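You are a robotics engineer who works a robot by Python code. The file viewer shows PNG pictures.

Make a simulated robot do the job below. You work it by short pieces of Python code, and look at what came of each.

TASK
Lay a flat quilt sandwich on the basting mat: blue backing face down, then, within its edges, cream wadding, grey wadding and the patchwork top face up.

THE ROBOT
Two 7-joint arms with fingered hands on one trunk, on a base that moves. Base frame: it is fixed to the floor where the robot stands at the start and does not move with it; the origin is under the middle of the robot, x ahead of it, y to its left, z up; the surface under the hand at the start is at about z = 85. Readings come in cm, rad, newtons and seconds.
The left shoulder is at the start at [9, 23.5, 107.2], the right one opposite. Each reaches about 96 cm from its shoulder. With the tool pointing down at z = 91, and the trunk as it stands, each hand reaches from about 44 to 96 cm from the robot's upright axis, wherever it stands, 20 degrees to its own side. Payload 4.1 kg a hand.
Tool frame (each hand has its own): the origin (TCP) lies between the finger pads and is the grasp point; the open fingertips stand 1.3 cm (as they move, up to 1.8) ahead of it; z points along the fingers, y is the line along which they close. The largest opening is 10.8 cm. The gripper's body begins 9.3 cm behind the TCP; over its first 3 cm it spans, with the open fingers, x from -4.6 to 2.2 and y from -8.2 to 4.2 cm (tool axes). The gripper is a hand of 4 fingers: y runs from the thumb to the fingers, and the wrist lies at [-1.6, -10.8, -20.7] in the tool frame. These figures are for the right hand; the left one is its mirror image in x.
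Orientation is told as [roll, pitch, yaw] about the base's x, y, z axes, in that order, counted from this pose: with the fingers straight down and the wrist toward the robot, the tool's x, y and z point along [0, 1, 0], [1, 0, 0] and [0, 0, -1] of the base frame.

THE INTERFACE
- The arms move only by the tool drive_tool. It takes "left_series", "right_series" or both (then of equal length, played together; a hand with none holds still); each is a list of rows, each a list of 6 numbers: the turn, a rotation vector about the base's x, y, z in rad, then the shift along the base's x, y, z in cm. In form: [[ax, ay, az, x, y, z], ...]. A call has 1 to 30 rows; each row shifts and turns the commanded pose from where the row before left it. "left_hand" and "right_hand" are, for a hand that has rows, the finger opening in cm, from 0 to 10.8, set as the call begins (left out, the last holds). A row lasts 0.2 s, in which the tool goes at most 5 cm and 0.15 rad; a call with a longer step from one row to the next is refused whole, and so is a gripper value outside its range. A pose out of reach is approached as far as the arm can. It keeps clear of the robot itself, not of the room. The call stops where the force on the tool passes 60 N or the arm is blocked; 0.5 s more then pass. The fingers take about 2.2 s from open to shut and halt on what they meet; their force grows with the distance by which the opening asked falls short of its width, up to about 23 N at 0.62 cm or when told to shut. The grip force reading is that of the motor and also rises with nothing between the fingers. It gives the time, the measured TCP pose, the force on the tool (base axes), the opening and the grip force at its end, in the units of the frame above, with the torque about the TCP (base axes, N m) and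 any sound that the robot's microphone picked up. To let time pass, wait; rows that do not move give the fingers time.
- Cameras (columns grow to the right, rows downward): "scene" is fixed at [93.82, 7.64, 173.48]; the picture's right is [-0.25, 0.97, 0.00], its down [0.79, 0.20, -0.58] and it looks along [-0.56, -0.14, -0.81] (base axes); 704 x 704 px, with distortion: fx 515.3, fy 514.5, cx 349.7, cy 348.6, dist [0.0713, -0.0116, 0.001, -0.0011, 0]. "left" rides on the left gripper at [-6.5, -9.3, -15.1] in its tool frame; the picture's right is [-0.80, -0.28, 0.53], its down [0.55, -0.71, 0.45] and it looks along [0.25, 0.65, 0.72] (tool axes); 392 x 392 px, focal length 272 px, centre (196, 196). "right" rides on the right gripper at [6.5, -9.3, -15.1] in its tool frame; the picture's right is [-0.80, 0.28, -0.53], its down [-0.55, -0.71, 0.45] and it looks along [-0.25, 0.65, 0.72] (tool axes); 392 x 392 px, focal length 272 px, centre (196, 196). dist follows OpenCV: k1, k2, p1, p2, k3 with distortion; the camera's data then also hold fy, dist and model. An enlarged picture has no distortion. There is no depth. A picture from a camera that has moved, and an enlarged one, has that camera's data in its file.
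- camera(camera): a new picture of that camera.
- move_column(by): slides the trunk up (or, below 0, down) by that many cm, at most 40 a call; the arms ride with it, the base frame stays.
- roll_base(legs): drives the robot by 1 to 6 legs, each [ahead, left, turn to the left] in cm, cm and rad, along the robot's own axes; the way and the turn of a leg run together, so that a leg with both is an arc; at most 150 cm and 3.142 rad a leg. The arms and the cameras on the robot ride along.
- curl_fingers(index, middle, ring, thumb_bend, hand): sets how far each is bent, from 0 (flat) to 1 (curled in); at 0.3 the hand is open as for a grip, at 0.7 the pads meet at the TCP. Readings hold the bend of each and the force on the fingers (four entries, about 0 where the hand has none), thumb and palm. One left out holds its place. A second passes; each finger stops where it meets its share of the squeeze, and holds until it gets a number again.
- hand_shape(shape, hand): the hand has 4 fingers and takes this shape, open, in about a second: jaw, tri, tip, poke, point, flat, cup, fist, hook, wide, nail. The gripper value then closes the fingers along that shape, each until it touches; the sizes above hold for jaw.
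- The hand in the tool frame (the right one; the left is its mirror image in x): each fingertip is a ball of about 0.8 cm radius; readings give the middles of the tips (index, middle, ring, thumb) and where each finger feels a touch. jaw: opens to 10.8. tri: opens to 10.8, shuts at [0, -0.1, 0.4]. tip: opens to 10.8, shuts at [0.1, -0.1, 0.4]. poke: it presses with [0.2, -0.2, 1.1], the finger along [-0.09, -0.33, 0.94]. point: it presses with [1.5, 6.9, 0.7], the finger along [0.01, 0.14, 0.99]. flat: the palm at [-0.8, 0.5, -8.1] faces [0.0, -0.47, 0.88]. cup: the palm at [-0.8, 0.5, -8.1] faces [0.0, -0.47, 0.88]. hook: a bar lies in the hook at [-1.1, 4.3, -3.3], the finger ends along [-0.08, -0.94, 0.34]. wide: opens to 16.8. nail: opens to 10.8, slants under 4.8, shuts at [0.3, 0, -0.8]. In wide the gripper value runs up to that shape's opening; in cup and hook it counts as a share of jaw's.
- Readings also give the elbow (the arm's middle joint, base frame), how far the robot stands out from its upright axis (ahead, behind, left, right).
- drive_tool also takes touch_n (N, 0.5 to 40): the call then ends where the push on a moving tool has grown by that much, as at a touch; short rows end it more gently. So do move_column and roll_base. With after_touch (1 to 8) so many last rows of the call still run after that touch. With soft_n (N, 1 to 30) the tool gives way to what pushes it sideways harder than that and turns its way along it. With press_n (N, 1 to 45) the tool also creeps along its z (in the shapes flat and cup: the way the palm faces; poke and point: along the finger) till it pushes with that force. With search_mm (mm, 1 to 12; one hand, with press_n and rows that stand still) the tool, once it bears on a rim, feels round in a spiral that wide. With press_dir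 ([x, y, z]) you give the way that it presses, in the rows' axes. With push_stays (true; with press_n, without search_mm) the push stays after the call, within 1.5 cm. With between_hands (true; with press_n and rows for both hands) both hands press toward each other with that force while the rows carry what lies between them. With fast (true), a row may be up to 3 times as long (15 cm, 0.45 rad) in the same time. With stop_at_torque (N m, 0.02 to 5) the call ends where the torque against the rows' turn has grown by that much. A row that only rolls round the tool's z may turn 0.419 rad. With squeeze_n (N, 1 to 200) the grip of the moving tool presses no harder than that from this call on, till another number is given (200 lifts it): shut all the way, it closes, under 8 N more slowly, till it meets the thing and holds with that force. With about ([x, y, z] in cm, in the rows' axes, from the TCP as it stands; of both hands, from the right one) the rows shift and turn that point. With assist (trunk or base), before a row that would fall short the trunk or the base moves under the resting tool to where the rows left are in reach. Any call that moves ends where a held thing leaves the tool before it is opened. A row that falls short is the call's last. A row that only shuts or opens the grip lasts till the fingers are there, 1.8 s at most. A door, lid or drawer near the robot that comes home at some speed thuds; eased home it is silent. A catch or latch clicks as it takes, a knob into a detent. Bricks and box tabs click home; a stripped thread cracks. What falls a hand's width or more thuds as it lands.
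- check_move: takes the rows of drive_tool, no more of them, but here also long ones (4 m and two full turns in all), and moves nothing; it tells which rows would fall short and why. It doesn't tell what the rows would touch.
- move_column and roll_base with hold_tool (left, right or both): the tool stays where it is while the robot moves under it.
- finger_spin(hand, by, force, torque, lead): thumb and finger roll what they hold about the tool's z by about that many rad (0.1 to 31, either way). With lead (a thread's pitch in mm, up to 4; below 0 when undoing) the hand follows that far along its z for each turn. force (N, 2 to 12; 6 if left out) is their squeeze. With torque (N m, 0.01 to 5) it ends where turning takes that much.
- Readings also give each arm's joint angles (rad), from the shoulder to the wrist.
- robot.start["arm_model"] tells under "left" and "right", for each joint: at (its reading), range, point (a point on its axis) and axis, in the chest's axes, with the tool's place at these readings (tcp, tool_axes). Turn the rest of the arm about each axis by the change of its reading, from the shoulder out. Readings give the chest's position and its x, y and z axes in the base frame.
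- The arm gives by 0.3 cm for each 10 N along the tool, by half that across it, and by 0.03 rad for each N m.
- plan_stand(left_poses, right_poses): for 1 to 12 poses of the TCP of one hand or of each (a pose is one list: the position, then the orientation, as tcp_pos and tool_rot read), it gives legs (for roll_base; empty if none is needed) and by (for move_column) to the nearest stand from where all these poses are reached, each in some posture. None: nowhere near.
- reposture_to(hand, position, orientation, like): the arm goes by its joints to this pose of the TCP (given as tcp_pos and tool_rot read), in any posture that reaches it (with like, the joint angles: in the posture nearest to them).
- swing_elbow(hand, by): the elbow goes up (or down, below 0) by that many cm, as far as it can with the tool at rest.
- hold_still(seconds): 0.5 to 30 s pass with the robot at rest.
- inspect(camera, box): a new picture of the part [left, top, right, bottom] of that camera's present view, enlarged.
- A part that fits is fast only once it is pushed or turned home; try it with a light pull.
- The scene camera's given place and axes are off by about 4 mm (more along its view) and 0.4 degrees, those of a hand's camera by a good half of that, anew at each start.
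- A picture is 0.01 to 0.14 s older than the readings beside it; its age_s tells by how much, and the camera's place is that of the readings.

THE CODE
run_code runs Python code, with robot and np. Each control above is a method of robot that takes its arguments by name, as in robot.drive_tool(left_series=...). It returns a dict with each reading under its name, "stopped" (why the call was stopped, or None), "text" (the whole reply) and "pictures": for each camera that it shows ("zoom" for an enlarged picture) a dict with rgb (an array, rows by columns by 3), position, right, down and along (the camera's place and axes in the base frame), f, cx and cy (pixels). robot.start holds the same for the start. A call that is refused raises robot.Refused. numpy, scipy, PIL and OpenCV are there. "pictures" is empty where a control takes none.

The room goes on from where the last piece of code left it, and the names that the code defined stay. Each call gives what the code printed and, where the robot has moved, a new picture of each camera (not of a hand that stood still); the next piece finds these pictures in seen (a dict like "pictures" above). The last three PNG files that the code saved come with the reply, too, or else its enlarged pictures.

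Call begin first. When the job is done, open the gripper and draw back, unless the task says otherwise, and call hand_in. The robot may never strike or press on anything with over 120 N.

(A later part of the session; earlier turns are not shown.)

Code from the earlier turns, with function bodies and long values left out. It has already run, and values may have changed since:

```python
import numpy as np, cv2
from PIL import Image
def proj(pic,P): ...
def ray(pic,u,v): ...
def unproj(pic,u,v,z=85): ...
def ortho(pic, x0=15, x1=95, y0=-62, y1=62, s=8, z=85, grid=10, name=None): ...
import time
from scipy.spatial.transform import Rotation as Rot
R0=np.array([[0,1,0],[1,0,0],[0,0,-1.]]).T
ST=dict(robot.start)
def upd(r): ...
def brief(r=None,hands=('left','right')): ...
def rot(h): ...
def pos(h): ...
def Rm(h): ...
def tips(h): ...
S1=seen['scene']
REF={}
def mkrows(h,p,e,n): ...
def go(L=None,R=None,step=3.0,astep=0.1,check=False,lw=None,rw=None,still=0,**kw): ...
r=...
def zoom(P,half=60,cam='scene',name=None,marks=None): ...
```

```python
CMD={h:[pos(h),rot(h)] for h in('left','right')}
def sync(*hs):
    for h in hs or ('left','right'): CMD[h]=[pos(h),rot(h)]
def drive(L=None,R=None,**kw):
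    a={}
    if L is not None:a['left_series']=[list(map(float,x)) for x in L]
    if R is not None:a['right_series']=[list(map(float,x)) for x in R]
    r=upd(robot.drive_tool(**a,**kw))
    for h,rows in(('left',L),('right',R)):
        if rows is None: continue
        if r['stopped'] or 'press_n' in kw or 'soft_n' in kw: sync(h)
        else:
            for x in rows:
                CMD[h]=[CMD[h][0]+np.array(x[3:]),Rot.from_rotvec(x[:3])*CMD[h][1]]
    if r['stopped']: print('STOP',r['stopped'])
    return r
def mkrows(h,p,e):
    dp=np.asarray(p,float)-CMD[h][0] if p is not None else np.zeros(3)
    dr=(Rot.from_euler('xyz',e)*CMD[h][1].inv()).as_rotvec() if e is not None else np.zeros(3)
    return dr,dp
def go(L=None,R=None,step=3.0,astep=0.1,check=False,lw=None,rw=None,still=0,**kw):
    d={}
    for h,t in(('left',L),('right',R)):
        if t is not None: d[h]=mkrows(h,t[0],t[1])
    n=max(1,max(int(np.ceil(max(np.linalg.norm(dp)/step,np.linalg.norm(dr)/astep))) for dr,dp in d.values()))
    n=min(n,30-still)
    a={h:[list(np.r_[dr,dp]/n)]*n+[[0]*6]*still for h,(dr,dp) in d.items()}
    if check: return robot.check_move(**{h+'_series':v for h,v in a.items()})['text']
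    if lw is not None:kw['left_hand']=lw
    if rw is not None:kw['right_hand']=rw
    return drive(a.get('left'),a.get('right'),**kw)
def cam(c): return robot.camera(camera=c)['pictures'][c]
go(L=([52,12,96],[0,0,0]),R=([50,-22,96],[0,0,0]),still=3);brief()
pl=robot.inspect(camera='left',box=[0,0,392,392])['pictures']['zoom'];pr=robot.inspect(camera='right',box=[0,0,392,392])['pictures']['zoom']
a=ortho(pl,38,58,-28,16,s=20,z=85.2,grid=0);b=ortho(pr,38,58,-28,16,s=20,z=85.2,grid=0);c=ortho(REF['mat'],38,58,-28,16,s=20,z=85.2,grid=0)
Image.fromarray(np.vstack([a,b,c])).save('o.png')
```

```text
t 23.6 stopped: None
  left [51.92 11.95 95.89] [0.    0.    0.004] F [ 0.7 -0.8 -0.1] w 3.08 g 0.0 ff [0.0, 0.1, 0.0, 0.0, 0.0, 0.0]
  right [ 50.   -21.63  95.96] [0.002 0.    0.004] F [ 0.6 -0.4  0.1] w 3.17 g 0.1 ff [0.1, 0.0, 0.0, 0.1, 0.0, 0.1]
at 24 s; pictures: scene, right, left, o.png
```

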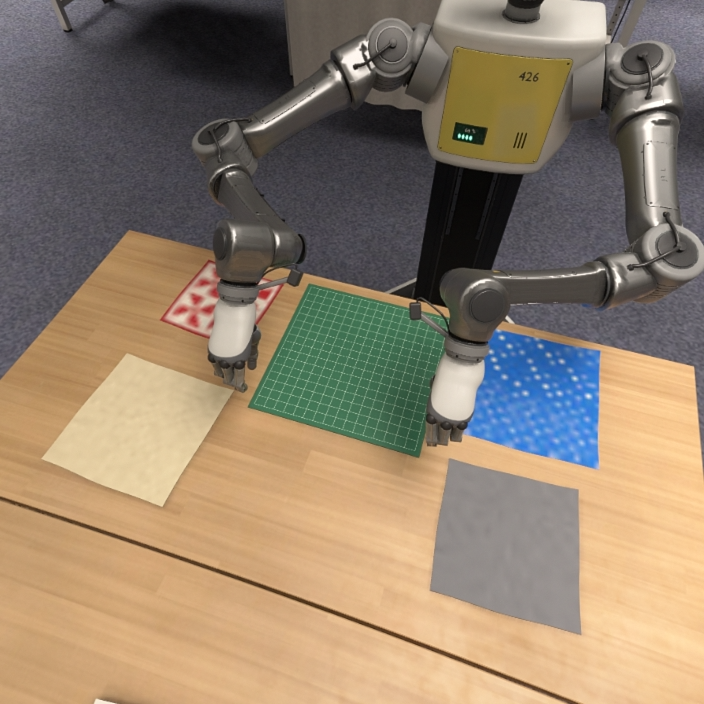

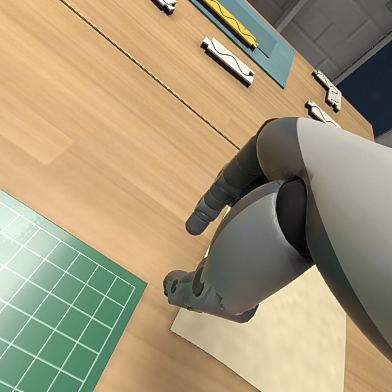

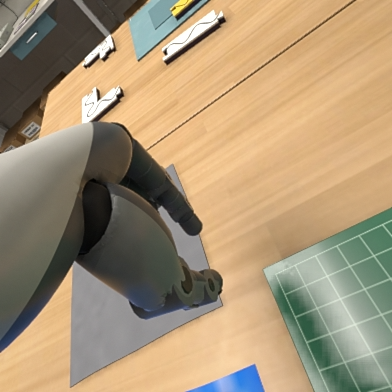

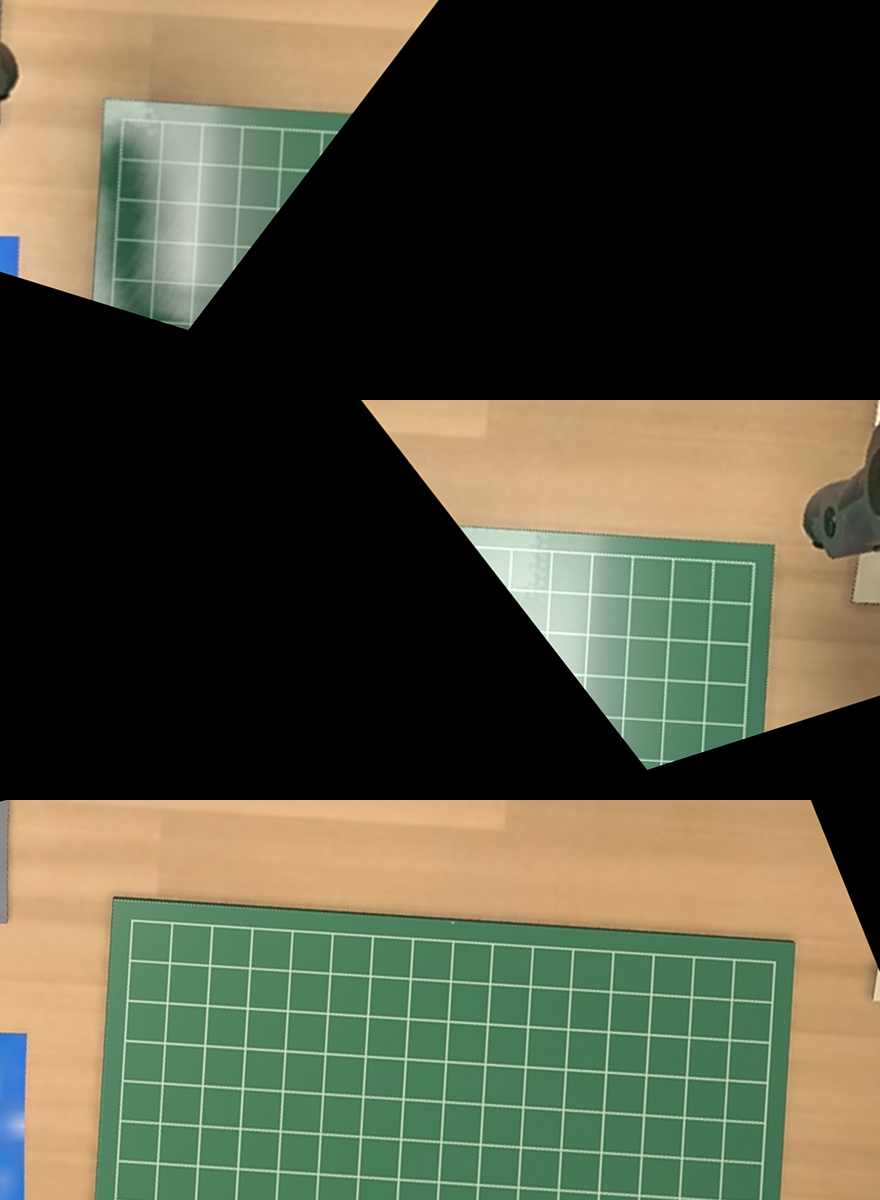

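```python
SCP=np.array([93.57,8.29,172.98])
def fix(p):
    p=dict(p)
    if np.linalg.norm(np.asarray(p['position'])-[93.82,7.64,173.48])<0.1: p['position']=SCP.copy()
    return p
S1=fix(S1);REF={k:fix(v) for k,v in REF.items()}
def zoom(P,half=60,cam='scene',name=None,marks=None):
    base=S1 if cam=='scene' else robot.camera(camera=cam)['pictures'][cam]
    u,v=proj(base,P);W=base['rgb'].shape[0]
    u=min(max(u,half),W-half);v=min(max(v,half),W-half)
    z=fix(robot.inspect(camera=cam,box=[int(u-half),int(v-half),int(u-half)+2*half,int(v-half)+2*half])['pictures']['zoom'])
    if name:
        im=z['rgb'].copy()
        if marks is not None:
            for m in marks:
                a=proj(z,m);cv2.circle(im,(int(round(a[0])),int(round(a[1]))),3,(255,0,255),-1)
        Image.fromarray(im).save(name)
    return z
PX=dict(blue=[(147,78),(599,179),(592,592),(70,460)],top=[(267,155),(560,250),(393,504),(78,391)],mat=[(231,98),(659,203),(554,606),(52,460)],cream=[(304,106),(643,226),(419,596),(43,439)],grey=[(168,68),(599,169),(598,642),(101,509)])
C0={}
for n,pts in PX.items():
    P=np.array([unproj(REF[n],*p,z=85.2) for p in pts]);C0[n]=P
    e=(P[1]-P[0])+(P[2]-P[3]);f=(P[3]-P[0])+(P[2]-P[1])
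    print(n,P[:,:2].round(2).tolist(),np.linalg.norm(P-np.roll(P,-1,0),axis=1).round(1),'c',P.mean(0)[:2].round(2),'yaw',np.degrees([np.arctan2(-e[0],e[1]),np.arctan2(f[1],f[0])]).round(1))
print(go(L=([44.5,40.5,92],[0,0,0]),R=([44,17,92],[0,0,0]),check=True))
```

```text
blue [[19.35, 16.32], [20.42, 43.08], [47.25, 42.08], [46.38, 15.33]] [26.8 26.8 26.8 27.1] c [33.35 29.2 ] yaw [-2.1 -2.1]
top [[15.59, -45.99], [18.64, -26.18], [38.28, -29.02], [35.33, -48.83]] [20.  19.8 20.  19.9] c [ 26.96 -37.51] yaw [-8.6 -8.2]
mat [[17.02, -20.8], [19.31, 13.08], [52.89, 10.97], [50.84, -22.87]] [34.  33.6 33.9 33.9] c [35.02 -4.91] yaw [-3.7 -3.5]
cream [[44.93, -51.26], [47.99, -26.75], [72.41, -29.79], [69.4, -54.35]] [24.7 24.6 24.7 24.7] c [ 58.68 -40.54] yaw [-7.1 -7.2]
grey [[51.87, 16.23], [51.95, 38.53], [74.28, 38.47], [74.3, 16.23]] [22.3 22.3 22.2 22.4] c [63.1  27.36] yaw [-0.1 -0.1]
every row is in reach
left fingertips at the last pose, as now bent (base frame): [[46.7, 40.6, 91.5], [44.0, 41.5, 97.1], [43.6, 43.3, 98.0], [42.0, 40.7, 91.7]]
right fingertips at the last pose, as now bent (base frame): [[46.2, 17.1, 91.5], [43.5, 16.2, 96.9], [43.1, 14.4, 97.9], [41.6, 17.0, 91.6]]
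at 24 s; pictures: scene
```

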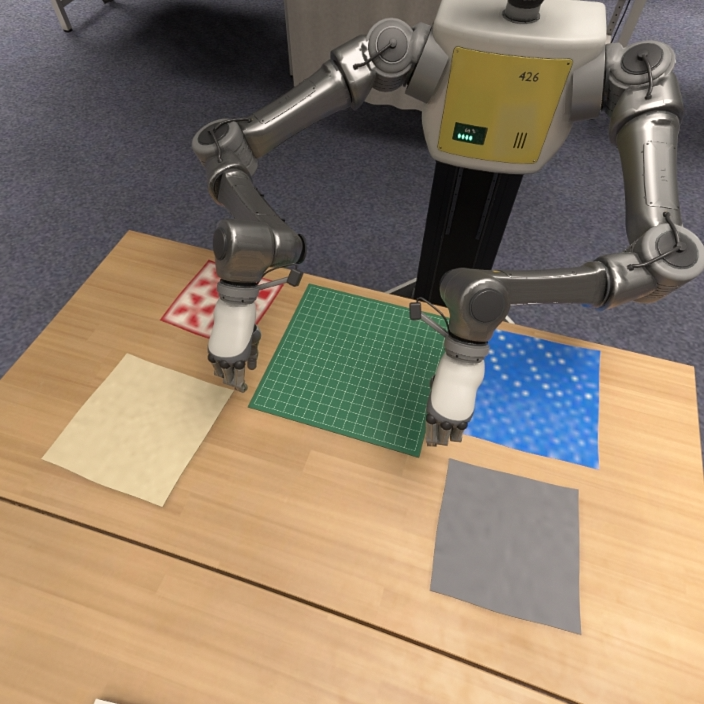

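```python
def frame(C):
    c=C.mean(0);e=(C[1]-C[0])+(C[2]-C[3]);f=(C[3]-C[0])+(C[2]-C[1])
    yaw=(np.arctan2(-e[0],e[1])+np.arctan2(f[1],f[0]))/2
    return c,yaw,np.array([np.cos(yaw),np.sin(yaw),0]),np.array([-np.sin(yaw),np.cos(yaw),0])
c,yaw,ex,ey=frame(C0['blue'])
gL=C0['blue'][2]-2.7*ex-2*ey;gR=C0['blue'][3]-2.7*ex+2*ey
def atz(p,z): return np.array([p[0],p[1],z])
go(L=(atz(gL,95),[0,0,yaw]),R=(atz(gR,95),[0,0,yaw]))
go(L=(atz(gL,87.5),[0,0,yaw]),R=(atz(gR,87.5),[0,0,yaw]),step=1.5,still=3);brief();print(gL,gR)
def hz(h,name=None,box=(110,150,290,330)):
    if h=='left': box=(392-box[2],box[1],392-box[0],box[3])
    z=robot.inspect(camera=h,box=list(box))['pictures']['zoom']
    if name: Image.fromarray(z['rgb']).save(name)
    return z
def hands(name='h.png',box=(80,150,290,360)):
    a=hz('left',box=box);b=hz('right',box=box)
    Image.fromarray(np.hstack([cv2.resize(a['rgb'],(600,600)),cv2.resize(b['rgb'],(600,600))])).save(name)
    return a,b
a,b=hands()
A=ortho(a,38,52,34,48,s=40,z=85.1,grid=0);B=ortho(b,38,52,10,24,s=40,z=85.1,grid=0)
for im,h,y1 in((A,'left',48),(B,'right',24)):
    for t in tips(h)[[0,3]]: cv2.circle(im,(int((y1-t[1])*40),int((52-t[0])*40)),5,(255,0,255),-1)
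    for t in C0['blue']: cv2.circle(im,(int((y1-t[1])*40),int((52-t[0])*40)),5,(255,255,0),-1)
Image.fromarray(np.hstack([A,B])).save('o.png')
```

```text
t 30.2 stopped: None
  left [44.46 40.14 87.78] [-0.004  0.003 -0.032] F [ 0.2  0.6 -0.2] w 3.08 g 0.1 ff [0.0, 0.1, 0.1, 0.1, 0.0, 0.0]
  right [43.58 17.59 87.65] [-0.005  0.002 -0.034] F [-0.3  0.   0.1] w 3.17 g 0.1 ff [0.0, 0.1, 0.0, 0.0, 0.0, 0.0]
[44.47738607 40.18071243 85.2       ] [43.75792355 17.42366513 85.2       ]
at 30 s; pictures: scene, right, left, h.png, o.png
```

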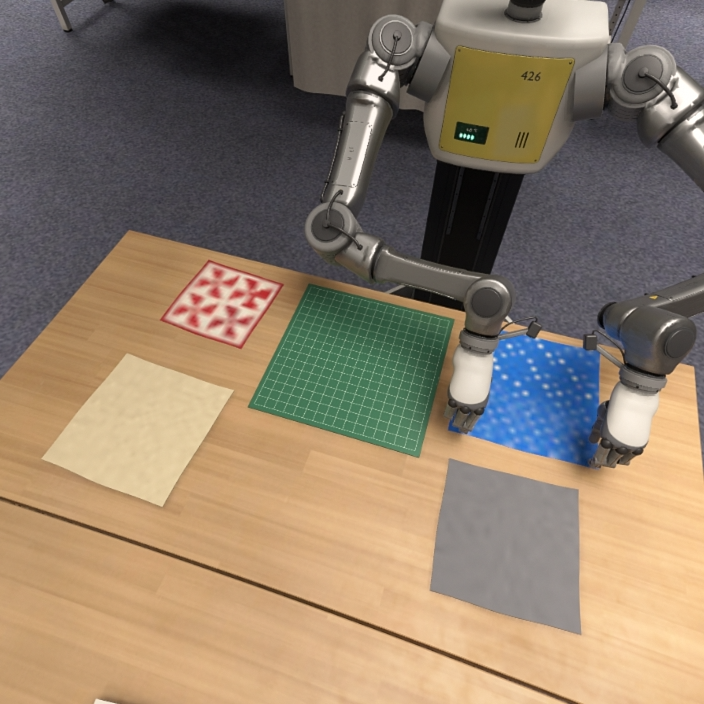

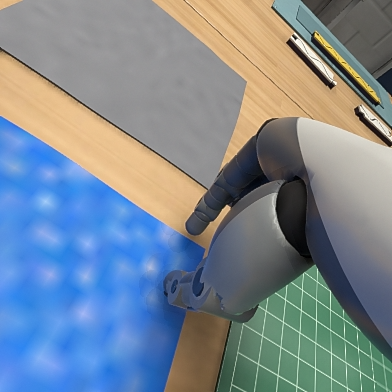

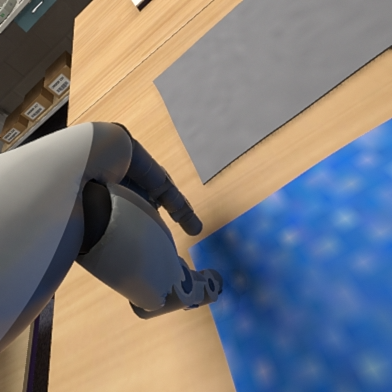

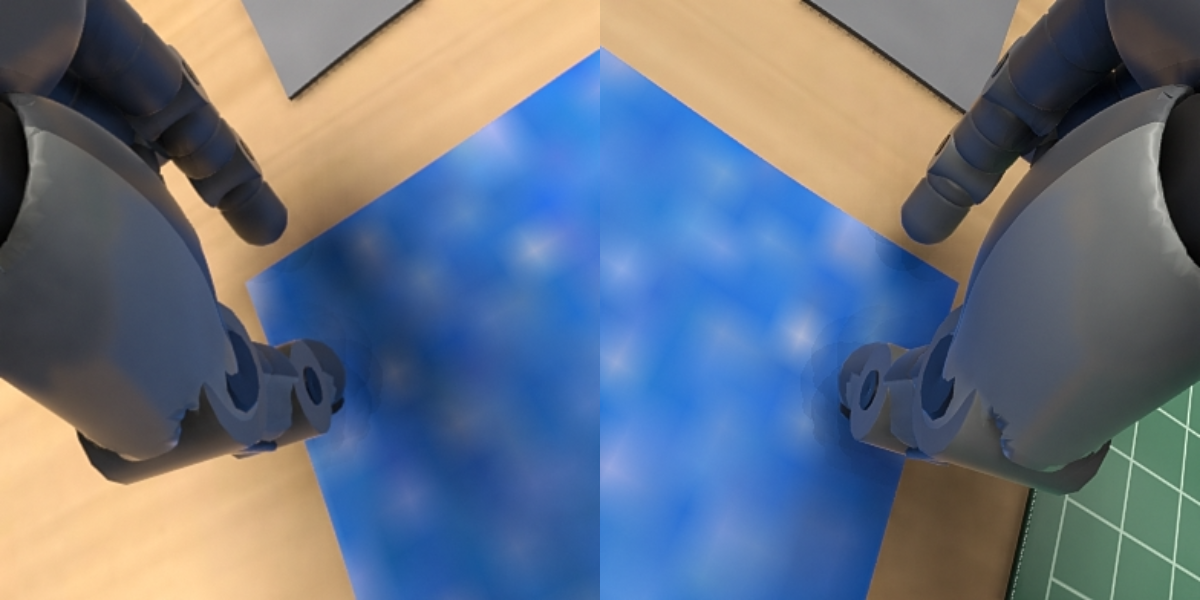

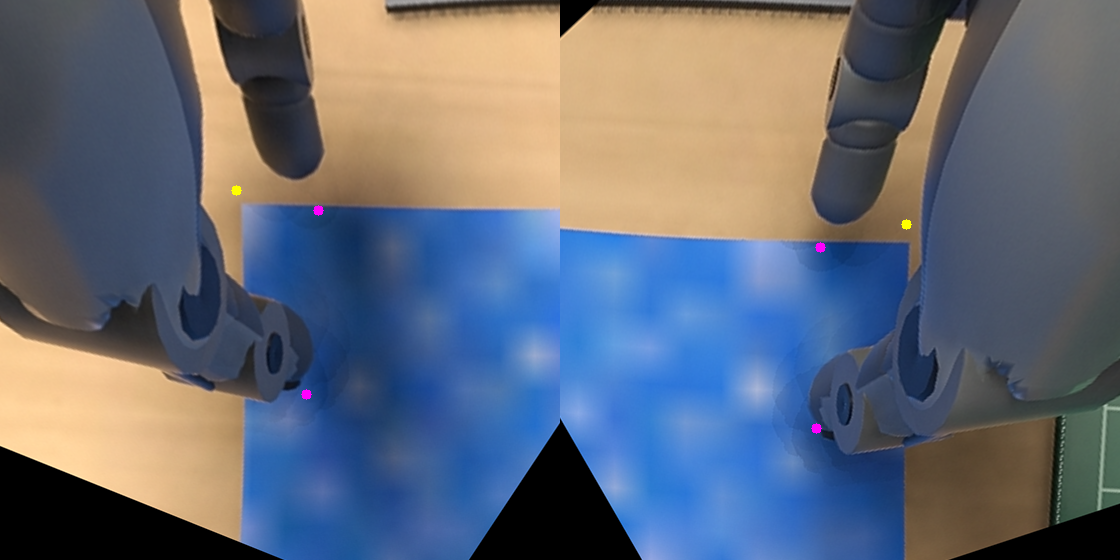

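```python
gL=gL-0.5*ex;gR=gR-0.4*ex
go(L=(atz(gL,86.7),None),R=(atz(gR,86.7),None),step=0.5,still=2);brief()
Z=[[0]*6]
r=drive(Z*5,Z*5,press_n=3);brief();print(ST.get('left_touch'),ST.get('right_touch'))
hands('h0.png')
r=drive(Z*8,Z*8,press_n=3,left_hand=0,right_hand=0);brief();print(r['text'])
hands('h1.png')
```

```text
t 31.1 stopped: None
  left [43.82 40.04 86.81] [-0.004  0.003 -0.032] F [ 0.1  0.8 -0.4] w 3.08 g 0.0 ff [0.0, 0.0, 0.0, 0.1, 0.0, 0.0]
  right [43.23 17.57 86.82] [-0.005  0.    -0.034] F [-0.4  0.5  0.1] w 3.17 g 0.1 ff [0.1, 0.1, 0.0, 0.1, 0.0, 0.0]
t 32.6 stopped: None
  left [43.87 40.04 86.36] [-0.004 -0.001 -0.034] F [-0.1 -0.1  3.7] w 3.08 g 0.1 ff [0.0, 0.0, 0.0, 0.0, 0.0, 0.0]
  right [43.18 17.43 86.42] [-0.005  0.    -0.034] F [-0.7  0.9  2.2] w 3.17 g 0.0 ff [0.9, 0.0, 0.0, 0.0, 0.0, 0.0]
[[-0.29, 2.42, 1.41], None, None, None] [[0.29, 2.51, 1.33], None, None, None]
STOP stopped in row 8 (left hand): the force on the tool passed its limit at 100 N (the readings are from after the stop); the commanded pose is now the measured one
t 34.9 stopped: stopped in row 8 (left hand): the force on the tool passed its limit at 100 N (the readings are from after the stop); the commanded pose is now the measured one
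  left [43.77 40.12 86.39] [-0.005  0.002 -0.034] F [ 0.  -0.5  1.3] w 0.0 g 22.4 ff [0.1, 0.1, 0.0, 0.1, 0.1, 0.0]
  right [43.08 17.4  86.58] [-0.005  0.002 -0.034] F [2.8 3.3 1.3] w 0.0 g 23.0 ff [0.0, 0.1, 0.1, 0.0, 0.0, 0.0]
time_s: 34.9
left_tcp_pos: [43.77, 40.12, 86.39]
left_tool_rot: [-0.005, 0.002, -0.034]
left_contact_force: [0.0, -0.5, 1.3]
left_mean force: [0.52, -0.35, 3.5]
left_torque: [0.01, 0.0, -0.03]
left_width: 0.0
left_gripper_force: 22.4
left_shape: tip
left_bend: [0.69, 0.98, 1.0, 0.7]
left_finger forces: [0.1, 0.1, 0.0, 0.1, 0.1, 0.0]
left_fingertips: [[-0.14, 0.37, 0.33], [0.9, -0.42, -5.89], [2.66, -0.73, -6.7], [0.0, -0.69, 0.45]]
left_joint angles: [0.778, 1.014, -1.0, 1.881, 0.634, -1.117, 1.079]
left_elbow: [6.42, 64.12, 108.39]
right_tcp_pos: [43.08, 17.4, 86.58]
right_tool_rot: [-0.005, 0.002, -0.034]
right_contact_force: [2.8, 3.3, 1.3]
right_mean force: [0.61, 0.18, 4.08]
right_torque: [0.02, -0.03, -0.04]
right_width: 0.0
right_gripper_force: 23.0
right_shape: tip
right_bend: [0.69, 0.95, 0.97, 0.7]
right_finger forces: [0.0, 0.1, 0.1, 0.0, 0.0, 0.0]
right_fingertips: [[0.35, 0.43, 0.48], [-0.96, -0.35, -5.47], [-2.74, -0.77, -6.23], [0.09, -0.91, 0.41]]
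right_joint angles: [1.012, 0.302, -1.136, 1.6, 0.403, -1.545, 1.386]
right_elbow: [17.8, -14.47, 102.21]
left joints allow a turn about the tool's z of: [3.665, -0.873]
right joints allow a turn about the tool's z of: [1.222, -2.443]
trunk travel left (down, up): [-71.3, 22.7]
robot x, y, heading: [-24.31, 11.96, 0.003]
stands out: [73.0, 28.9, 59.7, 32.9]
chest position: [-23.91, 12.33, 120.56]
chest axes: [[1.0, 0.0039, -0.0043], [-0.0039, 1.0, -0.0015], [0.0043, 0.0015, 1.0]]
stops so far: 1, the hardest at 100 N
stopped in row 8 (left hand): the force on the tool passed its limit at 100 N (the readings are from after the stop); the commanded pose is now the measured one
at 35 s; hardest force stop 100 N; pictures: scene, right, left, h0.png, h1.png
```

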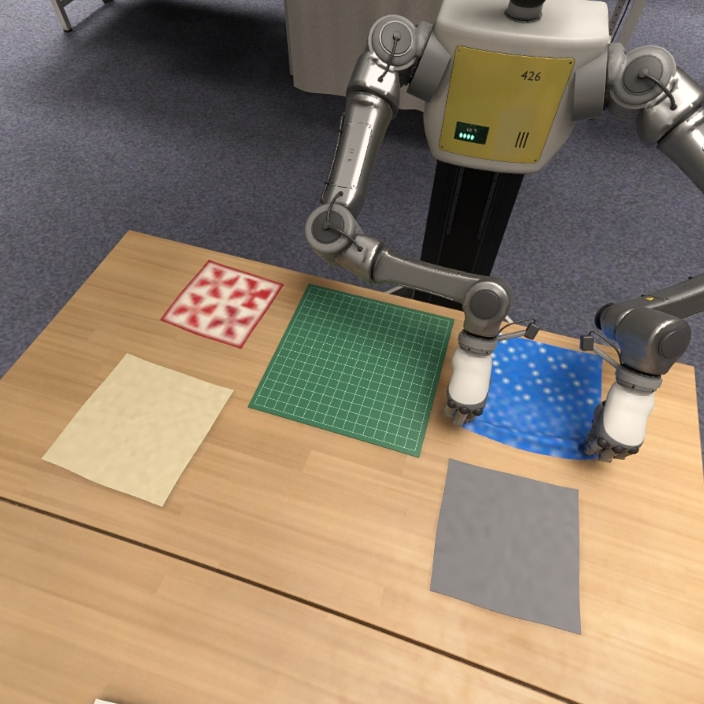

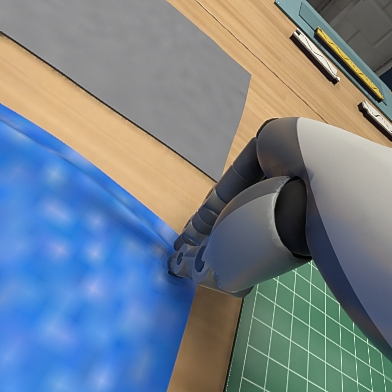

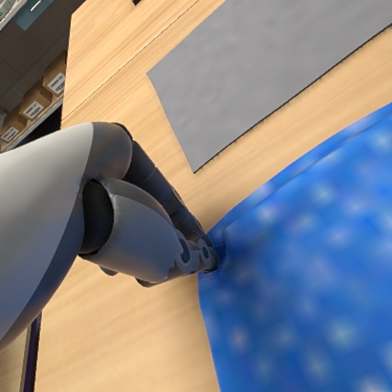

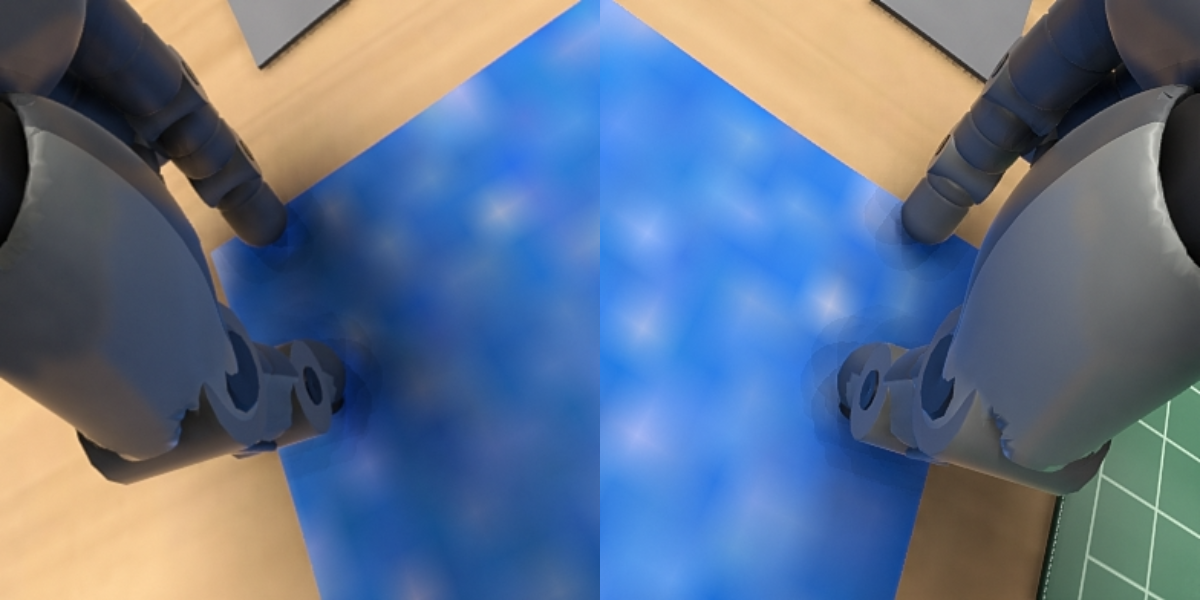

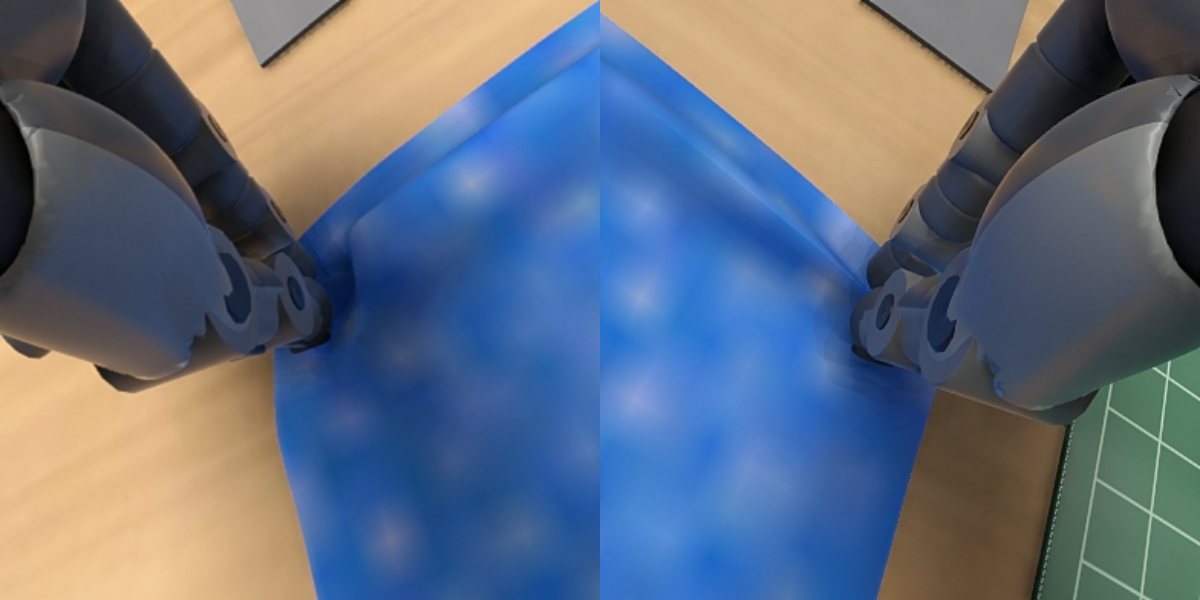

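```python
up=lambda d,n:[[0,0,0,0,0,d]]*n
r=drive(up(0.3,3)+up(0.6,5),up(0.3,3)+up(0.6,5),squeeze_n=8);brief();print(ST['left_fingertips'],ST['right_fingertips'])
hands('h1.png')
z=zoom([40,29,87],half=110,name='z.png')
```

```text
STOP stopped in row 6 (left hand): the force on the tool passed its limit at 102 N (the readings are from after the stop); the commanded pose is now the measured one
t 36.7 stopped: stopped in row 6 (left hand): the force on the tool passed its limit at 102 N (the readings are from after the stop); the commanded pose is now the measured one
  left [44.03 40.13 87.92] [-0.003  0.002 -0.032] F [-0.9 -0.4  0.7] w 0.0 g 9.0 ff [0.0, 0.0, 0.0, 0.0, 0.0, 0.0]
  right [43.22 17.32 87.74] [-0.005  0.002 -0.034] F [ 0.4 -0.1  0.2] w 0.0 g 8.0 ff [0.0, 0.0, 0.0, 0.1, 0.1, 0.0]
[[-0.19, 0.13, 0.3], [0.92, -0.3, -6.29], [2.68, -0.4, -7.12], [-0.02, -1.1, 0.48]] [[0.22, 0.43, 0.43], [-0.99, -0.22, -6.41], [-2.73, -0.47, -7.07], [0.12, -0.93, 0.38]]
at 37 s; hardest force stop 102 N; pictures: scene, right, left, h1.png, z.png
```

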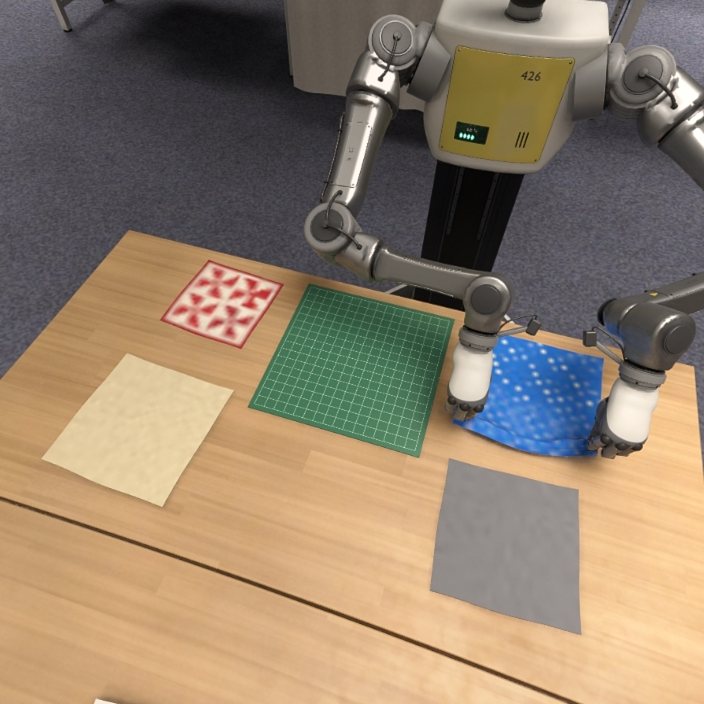

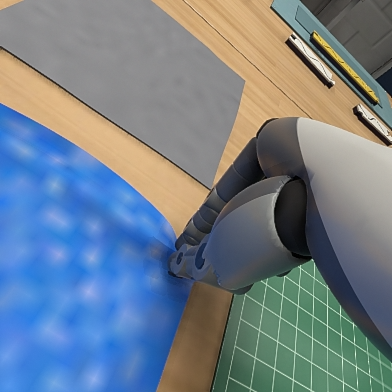

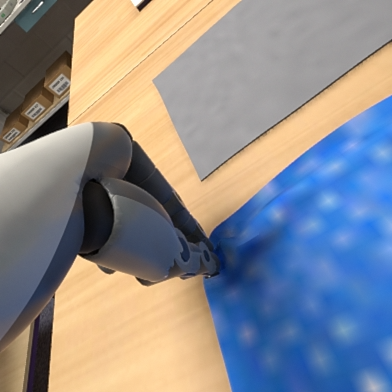

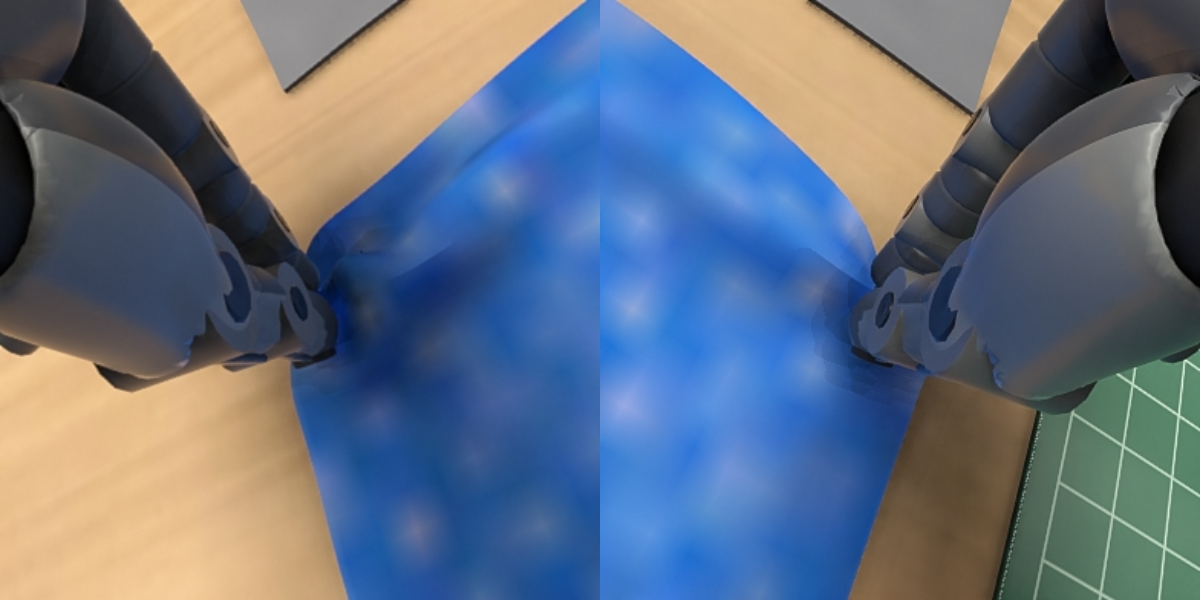

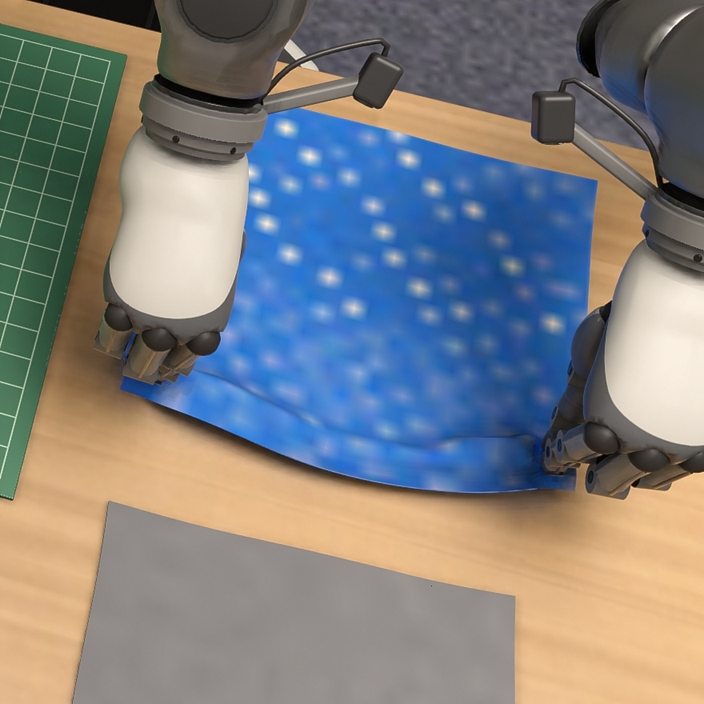

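```python
t0=time.time()
r=drive(Z*3,None,left_hand=3);brief();print(time.time()-t0);print(r['text'])
hands('h1.png')
z=zoom([40,29,87],half=110,name='z.png')
```

```text
t 38.7 stopped: None
  left [43.9  40.03 87.8 ] [-0.005  0.002 -0.034] F [-0.2 -0.1 -0.1] w 2.99 g 0.0 ff [0.0, 0.0, 0.0, 0.1, 0.1, 0.0]
  right [43.2  17.33 87.76] [-0.005  0.002 -0.034] F [-0.4 -0.4  0.5] w 0.0 g 8.2 ff [0.0, 0.1, 0.0, 0.0, 0.0, 0.0]
3.0169296264648438
time_s: 38.7
left_tcp_pos: [43.9, 40.03, 87.8]
left_tool_rot: [-0.005, 0.002, -0.034]
left_contact_force: [-0.2, -0.1, -0.1]
left_mean force: [0.02, 0.12, 0.15]
left_torque: [0.03, 0.03, -0.01]
left_width: 2.99
left_gripper_force: 0.0
left_shape: tip
left_bend: [0.58, 0.93, 0.95, 0.59]
left_finger forces: [0.0, 0.0, 0.0, 0.1, 0.1, 0.0]
left_fingertips: [[-0.01, 2.32, 0.35], [0.9, -0.47, -5.12], [2.73, -0.82, -6.03], [0.14, -2.3, 0.31]]
left_joint angles: [0.794, 1.025, -0.99, 1.897, 0.654, -1.138, 1.075]
left_elbow: [7.01, 64.3, 108.98]
right_tcp_pos: [43.2, 17.33, 87.76]
right_tool_rot: [-0.005, 0.002, -0.034]
right_contact_force: [-0.4, -0.4, 0.5]
right_mean force: [0.12, -0.22, -0.1]
right_torque: [0.01, 0.02, 0.01]
right_width: 0.0
right_gripper_force: 8.2
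right_shape: tip
right_bend: [0.7, 1.0, 1.0, 0.7]
right_finger forces: [0.0, 0.1, 0.0, 0.0, 0.0, 0.0]
right_fingertips: [[0.3, 0.41, 0.41], [-0.99, -0.22, -6.41], [-2.73, -0.47, -7.07], [0.12, -0.93, 0.38]]
right_joint angles: [1.023, 0.305, -1.119, 1.614, 0.414, -1.566, 1.377]
right_elbow: [18.07, -14.34, 102.97]
left joints allow a turn about the tool's z of: [3.665, -0.873]
trunk travel left (down, up): [-71.3, 22.7]
robot x, y, heading: [-24.31, 11.96, 0.003]
stands out: [73.4, 28.9, 59.8, 32.9]
chest position: [-23.89, 12.31, 120.57]
chest axes: [[1.0, 0.0038, -0.0045], [-0.0039, 1.0, -0.0014], [0.0045, 0.0014, 1.0]]
stops so far: 2, the hardest at 102 N
at 39 s; pictures: scene, left, h1.png, z.png
```

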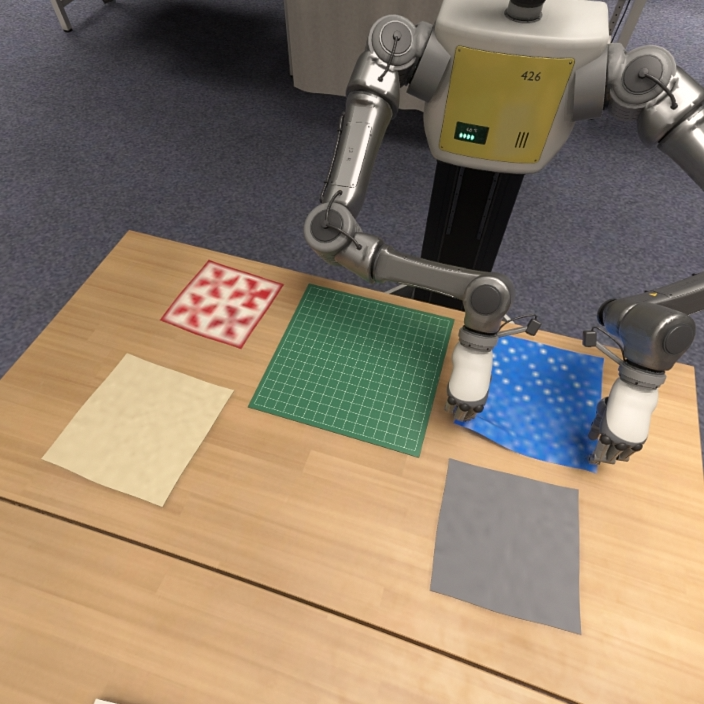

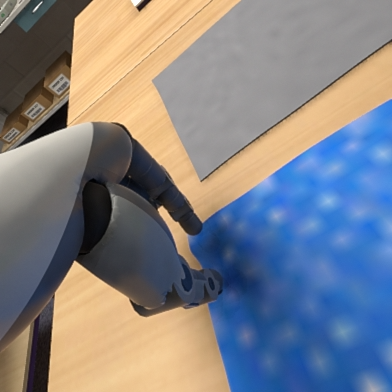

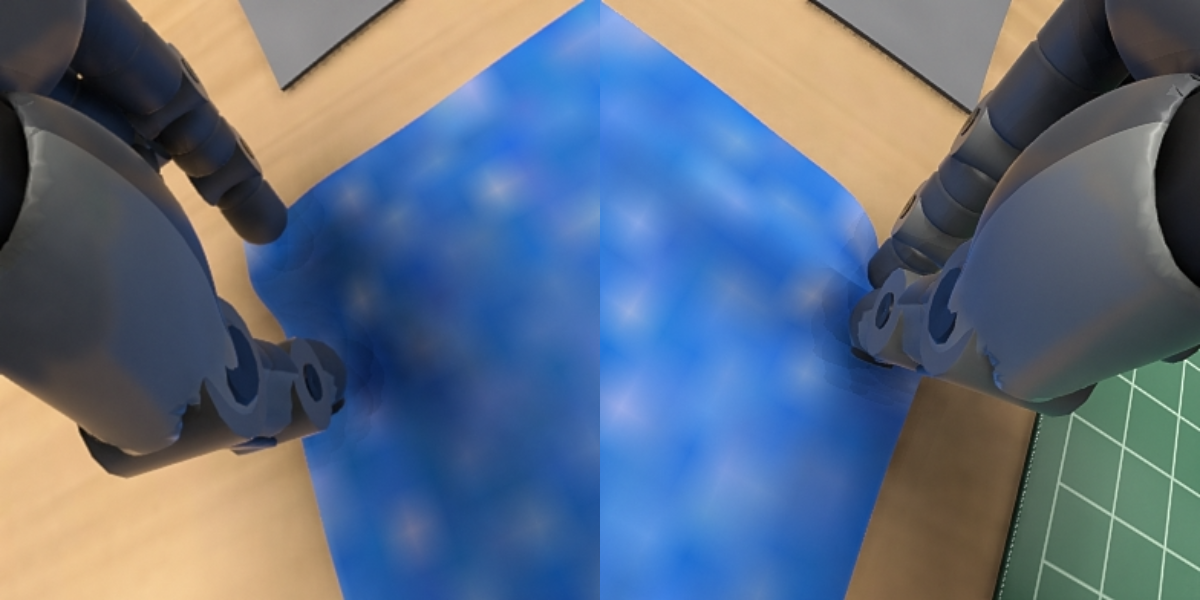

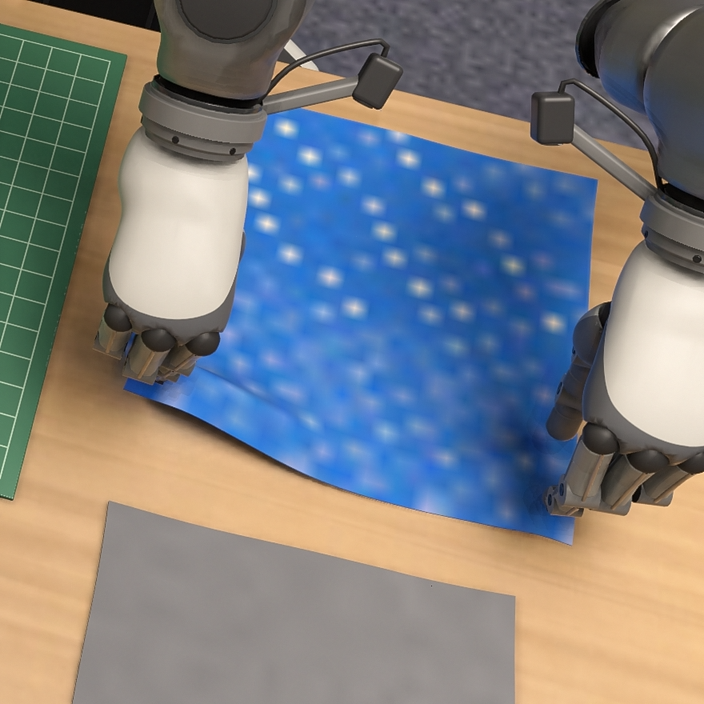

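```python
r=drive(None,[[0,0,0,-0.15,0.05,0.4]]*8+Z*3,squeeze_n=3);brief();print(ST['right_fingertips'],r.get('right_mean force'))
hands('h1.png')
z=zoom([40,29,87],half=110,name='z.png')
```

```text
t 41.1 stopped: None
  left [43.9  40.03 87.8 ] [-0.005  0.002 -0.034] F [0.8 0.9 0.3] w 2.99 g 0.0 ff [0.0, 0.1, 0.0, 0.0, 0.0, 0.0]
  right [42.11 17.92 90.89] [-0.005  0.002 -0.034] F [ 0.6 -0.2 -0.1] w 0.0 g 2.6 ff [0.0, 0.0, 0.1, 0.0, 0.0, 0.1]
[[0.16, 0.46, 0.46], [-0.93, -0.28, -5.8], [-2.78, -0.66, -6.53], [0.12, -0.93, 0.38]] [-0.1, 0.28, 0.13]
at 41 s; pictures: scene, right, h1.png, z.png
```

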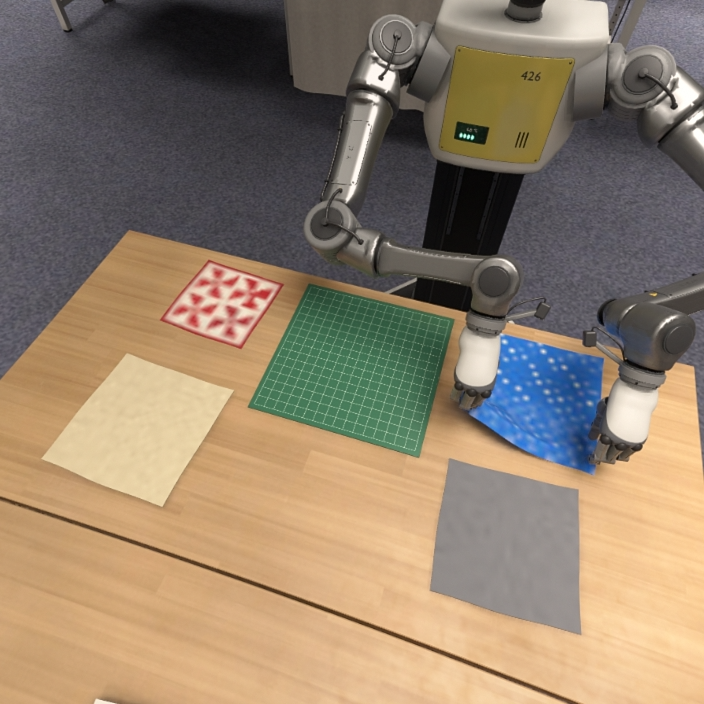

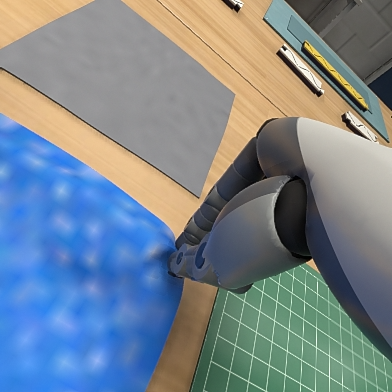

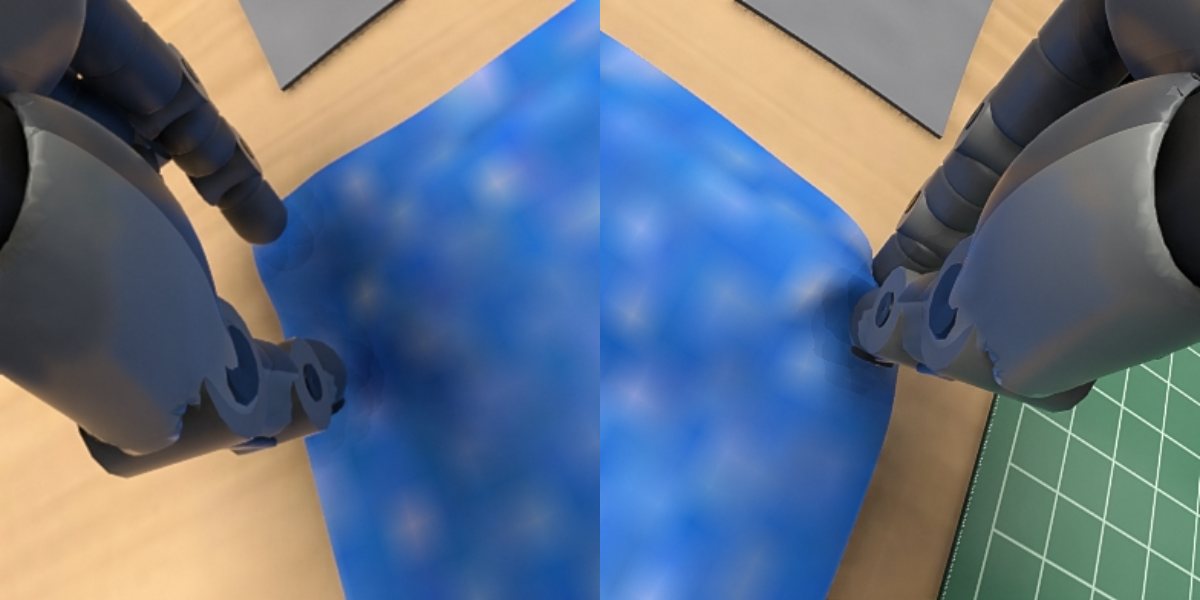

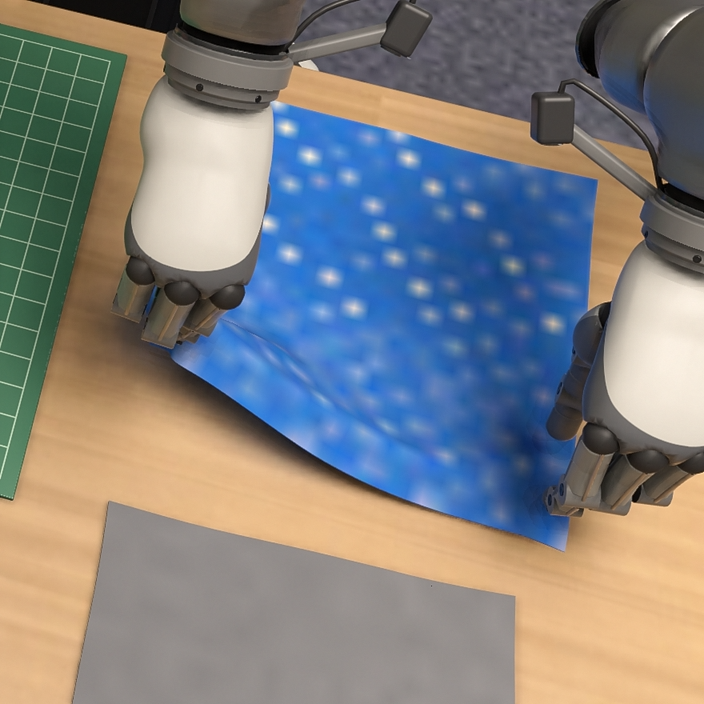

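```python
go(L=([41,42,93],None),R=(atz(gR,87.3),None),step=0.8,still=2);brief()
a,b=hands('h1.png',box=(40,130,300,390))
z=zoom([43,36,85],half=60,name='z.png')
A=ortho(a,36,52,30,48,s=35,z=85.1,grid=2,name='o.png')
```

```text
t 43.2 stopped: None
  left [40.88 41.75 92.7 ] [-0.005  0.002 -0.034] F [-0.5 -0.3  0.2] w 2.99 g 0.1 ff [0.0, 0.0, 0.0, 0.1, 0.1, 0.1]
  right [43.49 17.49 87.16] [-0.005  0.002 -0.034] F [0.7 0.4 0.3] w 0.0 g 2.9 ff [0.0, 0.1, 0.0, 0.0, 0.0, 0.1]
at 44 s; pictures: scene, right, left, h1.png, z.png, o.png
```

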